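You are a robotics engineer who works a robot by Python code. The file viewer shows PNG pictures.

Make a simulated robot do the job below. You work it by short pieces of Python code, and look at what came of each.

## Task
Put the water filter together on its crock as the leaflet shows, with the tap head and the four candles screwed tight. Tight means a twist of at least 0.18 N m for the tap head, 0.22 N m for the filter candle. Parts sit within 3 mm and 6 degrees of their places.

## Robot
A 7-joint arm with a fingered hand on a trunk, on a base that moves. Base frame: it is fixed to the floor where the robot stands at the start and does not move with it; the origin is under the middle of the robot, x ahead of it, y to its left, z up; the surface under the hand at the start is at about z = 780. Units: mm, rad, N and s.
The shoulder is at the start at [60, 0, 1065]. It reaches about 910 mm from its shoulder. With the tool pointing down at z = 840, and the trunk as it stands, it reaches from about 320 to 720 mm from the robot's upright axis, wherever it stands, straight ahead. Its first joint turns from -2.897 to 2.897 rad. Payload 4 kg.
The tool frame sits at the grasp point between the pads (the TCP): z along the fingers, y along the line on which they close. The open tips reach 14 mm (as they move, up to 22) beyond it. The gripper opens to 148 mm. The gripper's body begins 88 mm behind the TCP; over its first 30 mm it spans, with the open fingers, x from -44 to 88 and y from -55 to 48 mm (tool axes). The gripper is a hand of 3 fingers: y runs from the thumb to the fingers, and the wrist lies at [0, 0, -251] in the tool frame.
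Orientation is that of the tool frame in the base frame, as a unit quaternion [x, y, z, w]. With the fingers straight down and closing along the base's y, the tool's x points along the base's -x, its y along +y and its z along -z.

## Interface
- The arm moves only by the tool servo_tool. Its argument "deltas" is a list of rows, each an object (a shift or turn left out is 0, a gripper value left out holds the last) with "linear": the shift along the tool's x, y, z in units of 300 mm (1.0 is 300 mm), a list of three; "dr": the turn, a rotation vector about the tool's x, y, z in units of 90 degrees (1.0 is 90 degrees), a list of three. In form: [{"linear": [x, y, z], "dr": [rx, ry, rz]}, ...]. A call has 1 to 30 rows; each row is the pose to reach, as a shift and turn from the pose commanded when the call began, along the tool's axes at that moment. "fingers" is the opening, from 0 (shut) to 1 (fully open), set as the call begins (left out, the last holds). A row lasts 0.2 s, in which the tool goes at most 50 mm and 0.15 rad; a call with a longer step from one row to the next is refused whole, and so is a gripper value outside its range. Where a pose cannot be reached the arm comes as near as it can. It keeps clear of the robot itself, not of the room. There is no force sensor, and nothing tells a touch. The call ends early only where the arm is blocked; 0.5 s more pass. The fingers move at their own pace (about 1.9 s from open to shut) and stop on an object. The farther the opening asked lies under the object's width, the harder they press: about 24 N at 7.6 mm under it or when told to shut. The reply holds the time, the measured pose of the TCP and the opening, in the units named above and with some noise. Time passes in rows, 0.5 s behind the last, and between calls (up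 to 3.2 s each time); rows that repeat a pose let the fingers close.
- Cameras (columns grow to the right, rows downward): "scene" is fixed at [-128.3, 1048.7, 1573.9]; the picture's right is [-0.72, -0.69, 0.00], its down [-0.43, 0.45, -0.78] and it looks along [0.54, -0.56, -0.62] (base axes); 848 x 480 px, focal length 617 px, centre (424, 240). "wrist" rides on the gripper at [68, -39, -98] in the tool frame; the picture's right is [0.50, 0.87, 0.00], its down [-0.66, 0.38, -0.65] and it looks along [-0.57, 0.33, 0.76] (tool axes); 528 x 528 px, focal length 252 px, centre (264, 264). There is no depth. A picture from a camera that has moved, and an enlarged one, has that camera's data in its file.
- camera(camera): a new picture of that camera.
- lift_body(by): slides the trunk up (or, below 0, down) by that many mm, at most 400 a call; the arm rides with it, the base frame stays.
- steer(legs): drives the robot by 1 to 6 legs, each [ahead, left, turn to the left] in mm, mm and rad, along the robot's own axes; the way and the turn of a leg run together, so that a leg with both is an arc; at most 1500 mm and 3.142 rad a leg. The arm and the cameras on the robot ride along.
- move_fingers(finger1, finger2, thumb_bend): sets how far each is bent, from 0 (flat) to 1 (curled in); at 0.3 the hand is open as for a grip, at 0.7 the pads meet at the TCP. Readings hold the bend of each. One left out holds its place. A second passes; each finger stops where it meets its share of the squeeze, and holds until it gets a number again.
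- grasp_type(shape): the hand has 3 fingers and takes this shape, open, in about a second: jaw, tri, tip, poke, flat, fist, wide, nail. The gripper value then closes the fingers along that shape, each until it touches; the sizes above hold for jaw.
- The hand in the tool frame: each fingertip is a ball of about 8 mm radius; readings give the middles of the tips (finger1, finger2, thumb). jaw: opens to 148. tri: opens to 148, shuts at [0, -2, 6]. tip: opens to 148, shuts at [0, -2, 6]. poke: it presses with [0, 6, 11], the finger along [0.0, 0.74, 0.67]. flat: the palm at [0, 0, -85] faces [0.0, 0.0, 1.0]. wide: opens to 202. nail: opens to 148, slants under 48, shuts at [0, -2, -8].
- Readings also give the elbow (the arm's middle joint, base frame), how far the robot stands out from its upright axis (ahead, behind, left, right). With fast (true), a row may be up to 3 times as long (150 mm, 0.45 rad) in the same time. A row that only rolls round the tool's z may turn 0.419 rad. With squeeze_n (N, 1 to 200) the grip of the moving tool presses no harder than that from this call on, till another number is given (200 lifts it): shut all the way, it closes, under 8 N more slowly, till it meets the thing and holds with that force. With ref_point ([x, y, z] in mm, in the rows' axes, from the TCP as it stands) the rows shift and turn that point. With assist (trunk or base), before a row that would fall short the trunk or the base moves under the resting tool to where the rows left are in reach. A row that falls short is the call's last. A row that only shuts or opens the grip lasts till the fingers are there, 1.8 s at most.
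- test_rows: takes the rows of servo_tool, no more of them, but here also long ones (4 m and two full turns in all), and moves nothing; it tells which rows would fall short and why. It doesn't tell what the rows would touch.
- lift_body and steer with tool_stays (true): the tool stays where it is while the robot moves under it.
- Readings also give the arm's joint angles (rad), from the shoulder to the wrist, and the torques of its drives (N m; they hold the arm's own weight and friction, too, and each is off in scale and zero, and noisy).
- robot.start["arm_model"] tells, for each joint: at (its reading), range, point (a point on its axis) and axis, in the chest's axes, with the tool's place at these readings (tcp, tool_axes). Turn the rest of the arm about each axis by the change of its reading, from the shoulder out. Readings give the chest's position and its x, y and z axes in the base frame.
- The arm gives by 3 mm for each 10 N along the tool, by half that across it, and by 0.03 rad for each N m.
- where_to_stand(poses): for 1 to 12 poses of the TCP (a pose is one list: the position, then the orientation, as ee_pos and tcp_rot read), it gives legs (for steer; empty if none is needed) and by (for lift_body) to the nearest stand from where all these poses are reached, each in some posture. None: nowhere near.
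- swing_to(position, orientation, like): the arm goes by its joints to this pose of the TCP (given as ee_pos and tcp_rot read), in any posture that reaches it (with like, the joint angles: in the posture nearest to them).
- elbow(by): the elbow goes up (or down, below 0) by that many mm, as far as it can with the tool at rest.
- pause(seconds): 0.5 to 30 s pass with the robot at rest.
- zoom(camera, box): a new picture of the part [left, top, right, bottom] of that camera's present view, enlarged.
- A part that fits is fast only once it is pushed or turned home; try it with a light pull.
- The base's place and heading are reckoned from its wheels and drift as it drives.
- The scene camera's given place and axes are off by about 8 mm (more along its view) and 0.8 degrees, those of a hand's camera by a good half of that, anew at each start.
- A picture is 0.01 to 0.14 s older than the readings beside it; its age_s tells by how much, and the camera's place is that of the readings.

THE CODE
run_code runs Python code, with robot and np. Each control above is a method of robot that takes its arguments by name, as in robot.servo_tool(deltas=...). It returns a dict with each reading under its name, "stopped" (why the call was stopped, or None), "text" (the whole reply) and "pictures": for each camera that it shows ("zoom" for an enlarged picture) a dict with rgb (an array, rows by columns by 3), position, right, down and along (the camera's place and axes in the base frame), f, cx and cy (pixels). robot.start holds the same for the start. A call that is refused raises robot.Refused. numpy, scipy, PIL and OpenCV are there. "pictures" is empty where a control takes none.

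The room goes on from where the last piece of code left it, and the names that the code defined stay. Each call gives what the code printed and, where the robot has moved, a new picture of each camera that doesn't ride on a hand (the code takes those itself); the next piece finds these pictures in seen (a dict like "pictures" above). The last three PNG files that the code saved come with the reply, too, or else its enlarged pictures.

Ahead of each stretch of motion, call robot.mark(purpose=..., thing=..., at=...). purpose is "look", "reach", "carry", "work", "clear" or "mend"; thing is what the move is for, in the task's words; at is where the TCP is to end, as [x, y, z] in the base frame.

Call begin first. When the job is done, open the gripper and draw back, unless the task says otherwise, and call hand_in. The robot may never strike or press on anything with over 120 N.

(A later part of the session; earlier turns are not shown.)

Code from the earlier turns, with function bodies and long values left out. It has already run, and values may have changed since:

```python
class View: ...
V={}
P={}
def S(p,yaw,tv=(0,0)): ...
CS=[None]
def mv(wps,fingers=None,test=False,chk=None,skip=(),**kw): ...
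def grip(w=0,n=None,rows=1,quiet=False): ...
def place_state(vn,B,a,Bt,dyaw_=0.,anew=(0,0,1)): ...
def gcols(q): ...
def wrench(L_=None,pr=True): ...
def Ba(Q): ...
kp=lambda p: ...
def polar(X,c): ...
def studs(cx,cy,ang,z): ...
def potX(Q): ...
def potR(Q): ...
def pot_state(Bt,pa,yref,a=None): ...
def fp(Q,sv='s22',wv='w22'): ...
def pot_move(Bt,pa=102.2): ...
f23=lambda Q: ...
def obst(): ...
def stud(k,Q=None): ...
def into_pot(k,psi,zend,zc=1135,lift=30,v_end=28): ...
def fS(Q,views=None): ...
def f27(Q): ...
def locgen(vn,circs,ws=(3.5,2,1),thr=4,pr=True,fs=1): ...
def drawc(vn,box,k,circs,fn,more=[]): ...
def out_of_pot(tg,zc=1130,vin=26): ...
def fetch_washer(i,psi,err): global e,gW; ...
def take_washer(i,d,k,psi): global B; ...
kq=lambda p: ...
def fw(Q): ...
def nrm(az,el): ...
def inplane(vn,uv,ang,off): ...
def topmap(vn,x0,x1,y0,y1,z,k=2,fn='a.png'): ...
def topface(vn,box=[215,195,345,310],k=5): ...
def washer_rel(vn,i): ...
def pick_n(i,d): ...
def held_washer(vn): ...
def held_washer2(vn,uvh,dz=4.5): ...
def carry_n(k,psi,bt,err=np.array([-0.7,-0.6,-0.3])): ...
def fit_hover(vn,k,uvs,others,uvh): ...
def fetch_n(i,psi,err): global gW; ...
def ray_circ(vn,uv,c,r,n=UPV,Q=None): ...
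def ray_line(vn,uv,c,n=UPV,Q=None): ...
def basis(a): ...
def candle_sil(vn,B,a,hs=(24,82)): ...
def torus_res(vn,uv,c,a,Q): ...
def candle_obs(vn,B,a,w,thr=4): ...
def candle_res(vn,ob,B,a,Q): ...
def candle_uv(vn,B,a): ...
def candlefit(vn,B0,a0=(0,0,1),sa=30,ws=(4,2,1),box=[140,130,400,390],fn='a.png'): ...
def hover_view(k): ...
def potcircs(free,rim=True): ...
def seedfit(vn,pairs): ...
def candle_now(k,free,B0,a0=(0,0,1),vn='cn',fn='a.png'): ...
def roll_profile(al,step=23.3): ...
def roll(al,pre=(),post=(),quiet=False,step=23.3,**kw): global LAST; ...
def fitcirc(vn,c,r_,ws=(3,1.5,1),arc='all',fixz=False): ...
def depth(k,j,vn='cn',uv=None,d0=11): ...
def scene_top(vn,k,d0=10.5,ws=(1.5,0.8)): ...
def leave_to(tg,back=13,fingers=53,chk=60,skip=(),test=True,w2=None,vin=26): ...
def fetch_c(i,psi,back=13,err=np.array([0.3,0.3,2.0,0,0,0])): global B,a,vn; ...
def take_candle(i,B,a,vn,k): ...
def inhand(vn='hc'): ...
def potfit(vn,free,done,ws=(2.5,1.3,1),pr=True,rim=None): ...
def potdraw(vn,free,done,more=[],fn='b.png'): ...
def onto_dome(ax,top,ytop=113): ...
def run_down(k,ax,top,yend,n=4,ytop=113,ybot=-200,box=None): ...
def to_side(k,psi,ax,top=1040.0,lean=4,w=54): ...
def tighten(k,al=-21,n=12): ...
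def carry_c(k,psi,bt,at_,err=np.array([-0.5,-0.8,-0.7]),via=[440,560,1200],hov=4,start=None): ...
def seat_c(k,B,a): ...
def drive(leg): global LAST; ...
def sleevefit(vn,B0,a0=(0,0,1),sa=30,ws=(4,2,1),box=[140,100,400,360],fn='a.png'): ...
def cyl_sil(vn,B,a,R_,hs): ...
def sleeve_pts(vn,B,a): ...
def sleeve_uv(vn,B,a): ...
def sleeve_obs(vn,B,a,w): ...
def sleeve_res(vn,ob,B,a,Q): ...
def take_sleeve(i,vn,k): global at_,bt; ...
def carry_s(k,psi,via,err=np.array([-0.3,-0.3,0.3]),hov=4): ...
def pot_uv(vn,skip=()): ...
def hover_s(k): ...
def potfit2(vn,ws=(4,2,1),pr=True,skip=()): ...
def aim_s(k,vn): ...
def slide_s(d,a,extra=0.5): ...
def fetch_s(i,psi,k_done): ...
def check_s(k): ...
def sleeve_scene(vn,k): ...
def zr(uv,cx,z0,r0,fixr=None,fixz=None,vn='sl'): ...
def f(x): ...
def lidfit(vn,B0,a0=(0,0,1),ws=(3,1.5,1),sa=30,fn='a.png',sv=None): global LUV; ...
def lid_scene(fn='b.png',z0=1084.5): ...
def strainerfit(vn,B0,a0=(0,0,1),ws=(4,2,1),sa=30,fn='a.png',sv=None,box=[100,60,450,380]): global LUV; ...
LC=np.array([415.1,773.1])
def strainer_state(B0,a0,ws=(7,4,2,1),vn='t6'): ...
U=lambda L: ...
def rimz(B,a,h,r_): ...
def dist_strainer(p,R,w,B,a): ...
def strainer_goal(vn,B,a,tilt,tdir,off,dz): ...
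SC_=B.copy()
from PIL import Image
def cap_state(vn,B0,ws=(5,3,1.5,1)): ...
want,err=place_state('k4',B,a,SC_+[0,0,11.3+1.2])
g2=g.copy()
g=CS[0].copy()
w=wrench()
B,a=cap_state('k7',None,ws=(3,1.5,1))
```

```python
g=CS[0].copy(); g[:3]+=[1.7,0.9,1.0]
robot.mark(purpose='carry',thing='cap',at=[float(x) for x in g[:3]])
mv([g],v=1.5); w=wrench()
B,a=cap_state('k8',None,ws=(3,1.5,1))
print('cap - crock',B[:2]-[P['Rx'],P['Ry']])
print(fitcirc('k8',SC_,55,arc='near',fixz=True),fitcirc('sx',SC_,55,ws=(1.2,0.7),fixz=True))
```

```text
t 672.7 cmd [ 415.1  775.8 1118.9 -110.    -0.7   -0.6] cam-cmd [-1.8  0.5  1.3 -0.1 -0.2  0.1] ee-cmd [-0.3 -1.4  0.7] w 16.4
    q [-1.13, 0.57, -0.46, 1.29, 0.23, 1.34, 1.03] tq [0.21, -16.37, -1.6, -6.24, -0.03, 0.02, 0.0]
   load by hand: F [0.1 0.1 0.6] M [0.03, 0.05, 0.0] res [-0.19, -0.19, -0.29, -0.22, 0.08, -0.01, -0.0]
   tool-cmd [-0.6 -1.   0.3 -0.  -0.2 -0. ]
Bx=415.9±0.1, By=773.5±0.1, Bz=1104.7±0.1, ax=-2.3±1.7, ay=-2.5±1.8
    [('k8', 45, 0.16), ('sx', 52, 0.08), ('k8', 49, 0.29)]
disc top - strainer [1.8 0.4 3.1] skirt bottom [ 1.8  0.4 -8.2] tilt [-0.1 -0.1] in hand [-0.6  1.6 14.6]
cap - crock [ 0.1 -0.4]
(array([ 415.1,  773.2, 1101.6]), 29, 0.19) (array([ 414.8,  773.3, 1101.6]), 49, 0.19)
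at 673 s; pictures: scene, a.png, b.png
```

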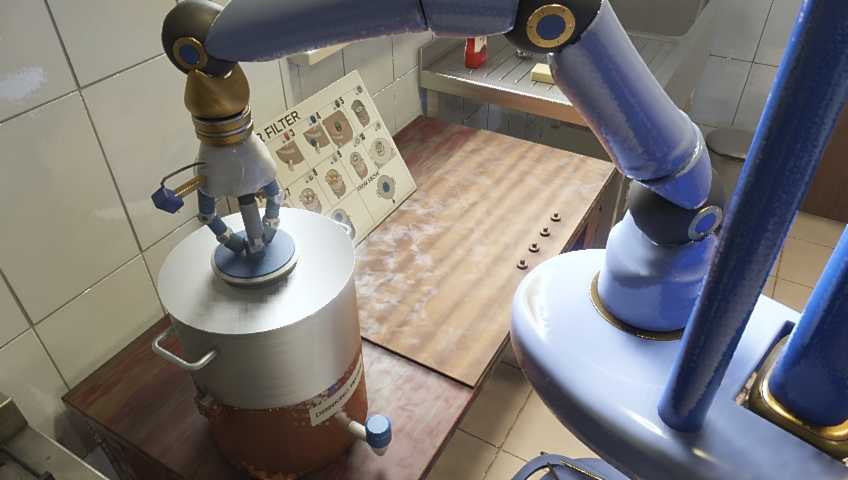

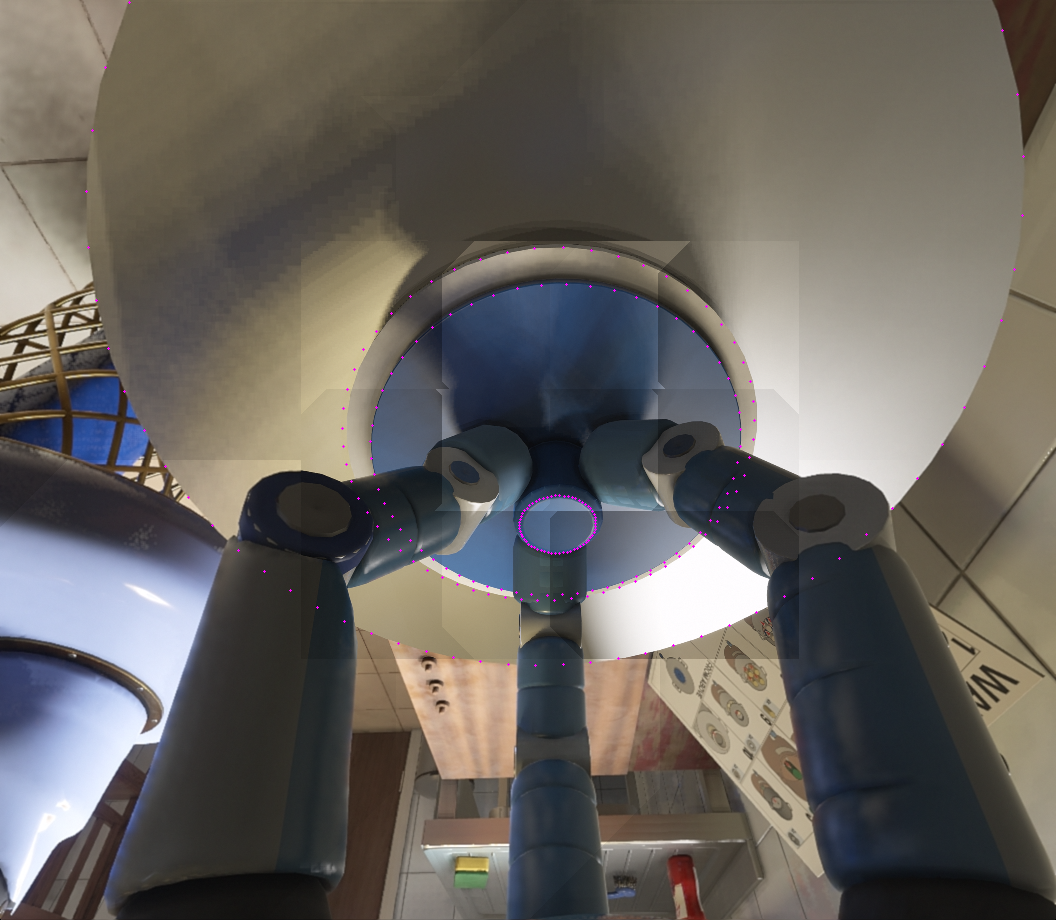

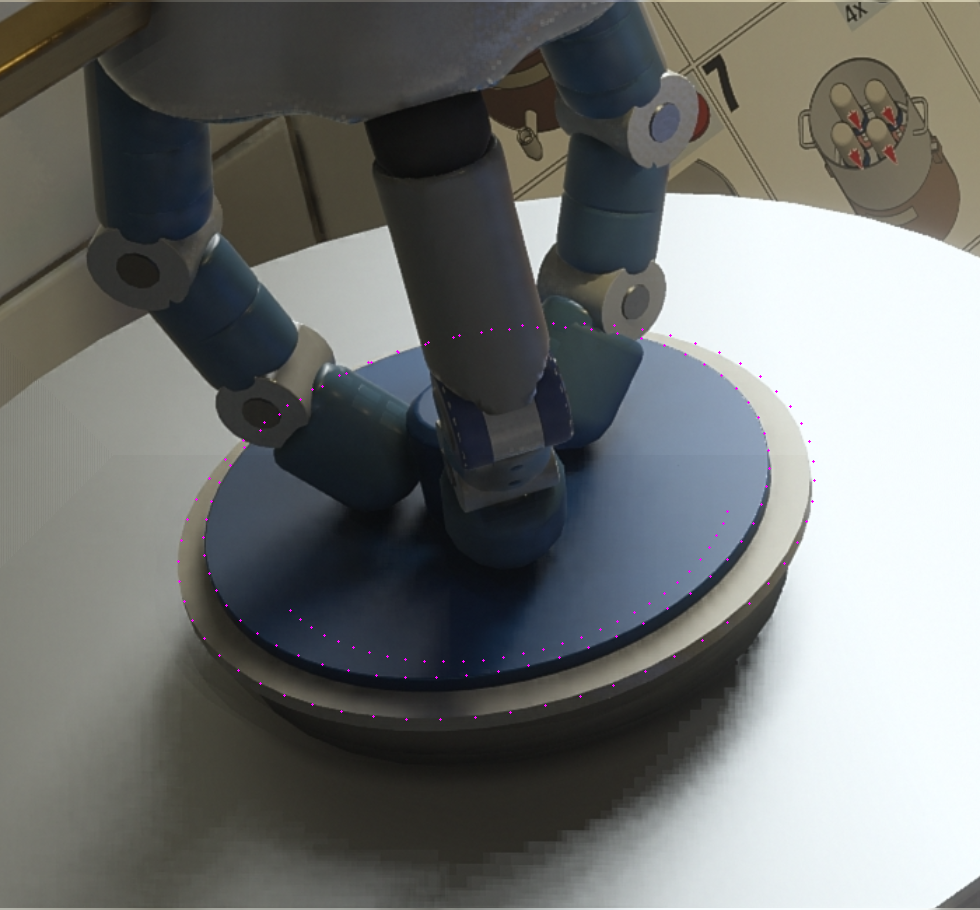

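```python
robot.mark(purpose='clear',thing='cap',at=[390.,560.,1200.])
grip(48)
g=CS[0].copy(); g[2]=1195; g[4:]=0
mv([(g,22),S([390,560,1200],-110)],fingers=120,rad=35)
V['sx']=View('scene',1); V['sx'].cover([140,195,400,480],3); V['sx'].cover([200,215,310,300],6)
print('cap',fitcirc('sx',[415.9,773.5,1104.5],48.8,ws=(1.2,0.7),fixz=True),fitcirc('sx',[415.9,773.5,1104.5],48.8,ws=(1.2,0.7)))
print('strainer',fitcirc('sx',[414.9,773.2,1101.6],55,ws=(1.0,0.7),fixz=True))
print('lid',fitcirc('sx',np.r_[LC,1084.5],120.5,ws=(1.2,0.7),fixz=True))
z=robot.zoom(camera='scene',box=[195,210,315,300]); Image.fromarray(z['pictures']['zoom']['rgb']).save('a.png')
z=robot.zoom(camera='scene',box=[60,195,480,480]); Image.fromarray(z['pictures']['zoom']['rgb']).save('b.png')
z=robot.camera(camera='wrist'); Image.fromarray(z['pictures']['wrist']['rgb']).resize((1056,1056)).save('c.png')
```

```text
t 674.1 cmd [ 415.1  775.8 1118.9 -110.    -0.7   -0.6] cam-cmd [-1.8  0.6  1.  -0.  -0.2  0.1] ee-cmd [-0.4 -1.2  0.5] w 46.5
    q [-1.13, 0.57, -0.46, 1.29, 0.23, 1.34, 1.03] tq [0.54, -16.51, -1.25, -6.3, -0.03, 0.11, 0.01]
    tips [ 27.2  15.9   6.2 -28.4  16.1   6.7  -0.7 -32.3   6.2]
t 676.7 cmd [ 390.  560. 1200. -110.    0.    0.] cam-cmd [ 0.5  1.4 -0.7  0.   0.1 -0. ] ee-cmd [-0.1 -0.3 -0.2] w 117.9
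    q [-1.05, 0.04, -0.58, 1.74, 0.02, 1.37, 0.81] tq [0.41, -6.98, 0.12, -6.4, -0.1, 0.13, 0.05]
cap (array([ 415.9,  773.5, 1104.5]), 60, 0.05) (array([ 416.8,  773.1, 1103.7]), 60, 0.02)
strainer (array([ 414.8,  773.3, 1101.6]), 57, 0.16)
lid (array([ 415.1,  772.9, 1084.5]), 60, 0.05)
at 677 s; pictures: scene, a.png, b.png, c.png
```

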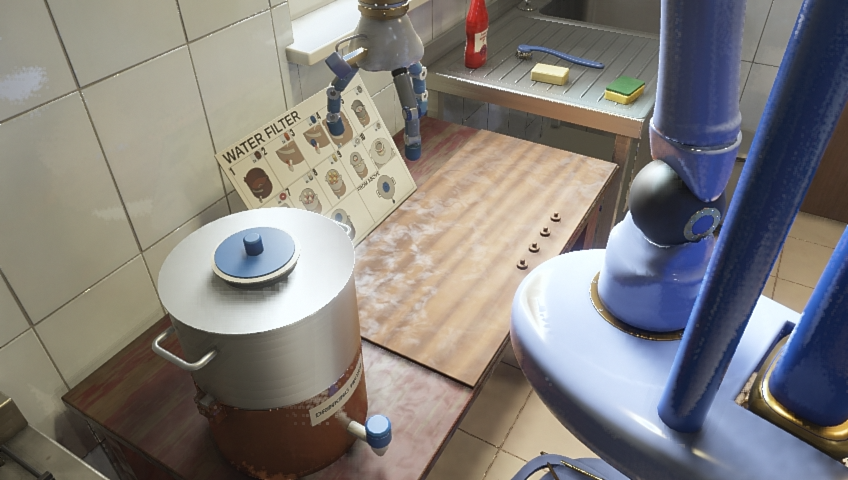

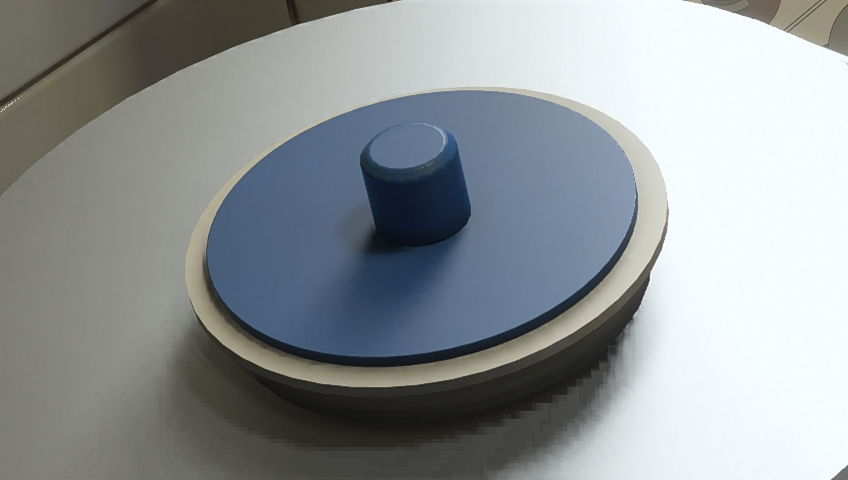

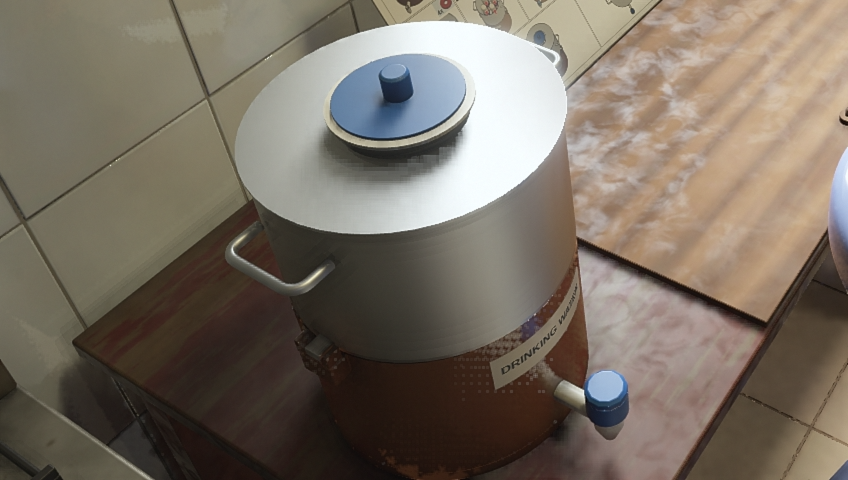

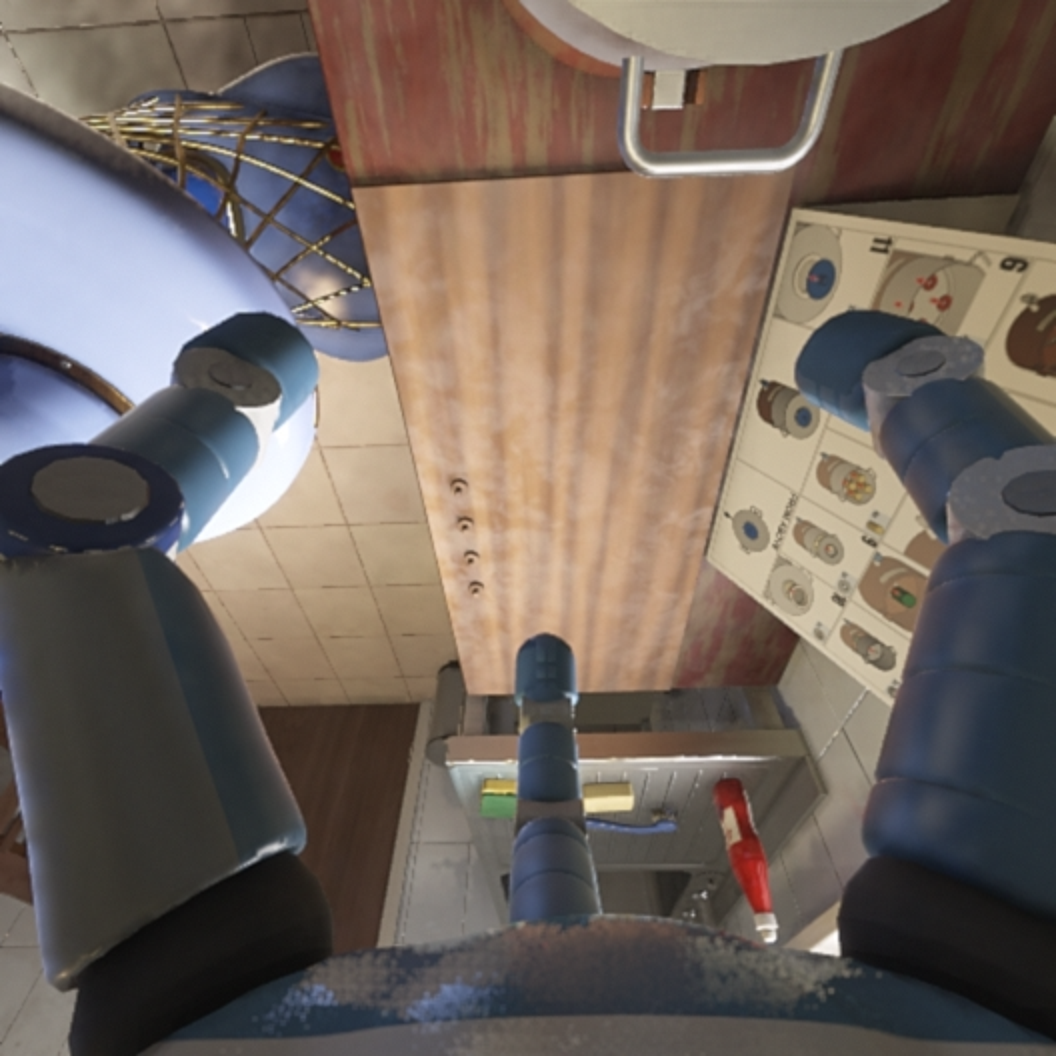

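```python
z=robot.zoom(camera='wrist',box=[125,35,213,123]); Image.fromarray(z['pictures']['zoom']['rgb']).save('a.png')
z=robot.zoom(camera='scene',box=[300,385,440,470]); Image.fromarray(z['pictures']['zoom']['rgb']).save('b.png')
z=robot.zoom(camera='wrist',box=[340,90,528,360]); Image.fromarray(np.rot90(z['pictures']['zoom']['rgb'])).resize((1056,1056)).save('c.png')
```

```text
at 677 s; pictures: a.png, b.png, c.png
```

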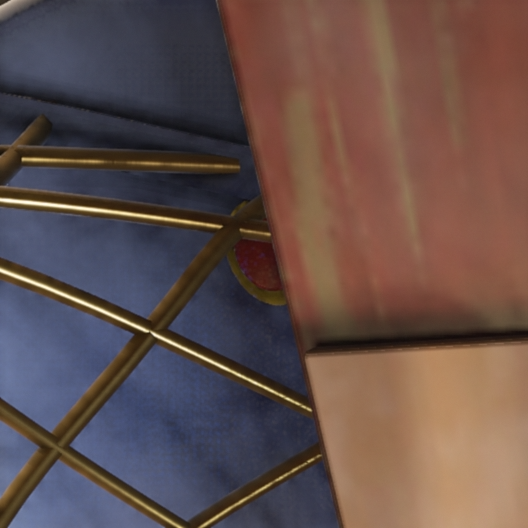

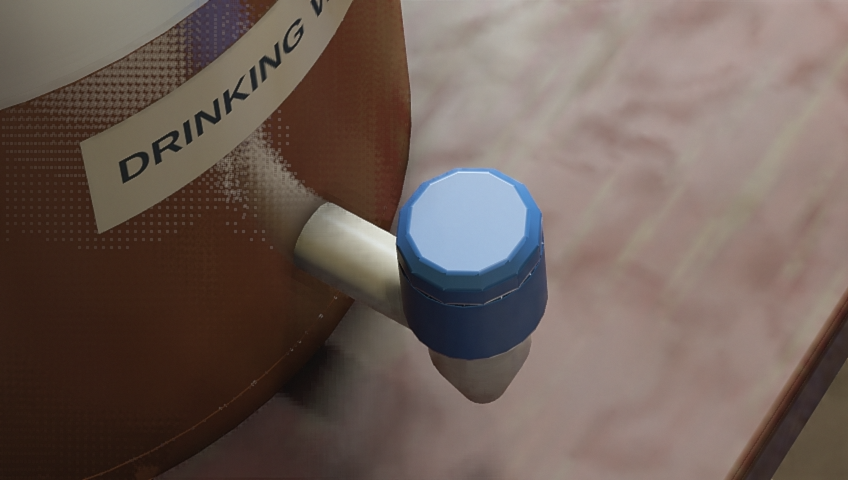

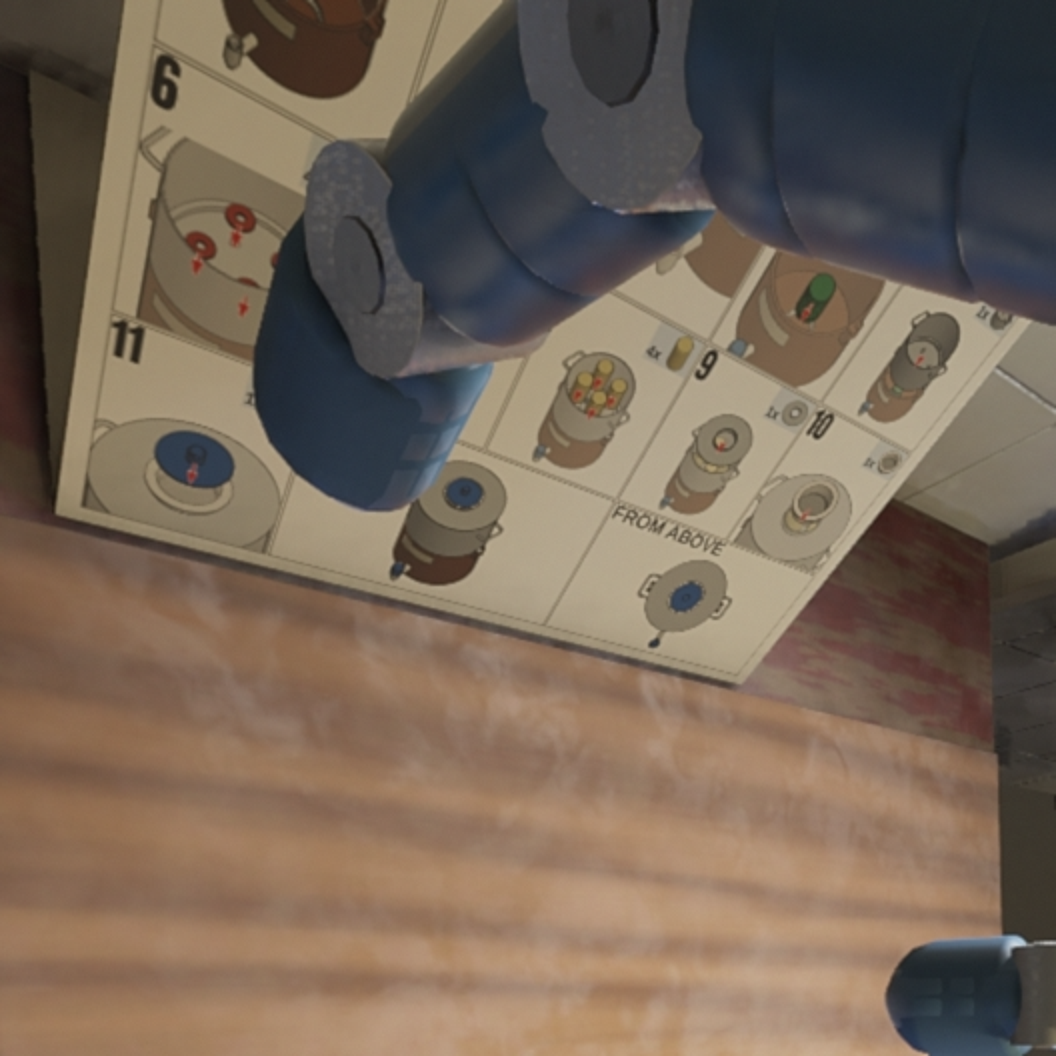

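Request:
hand_in()

```text
Handed in.
```

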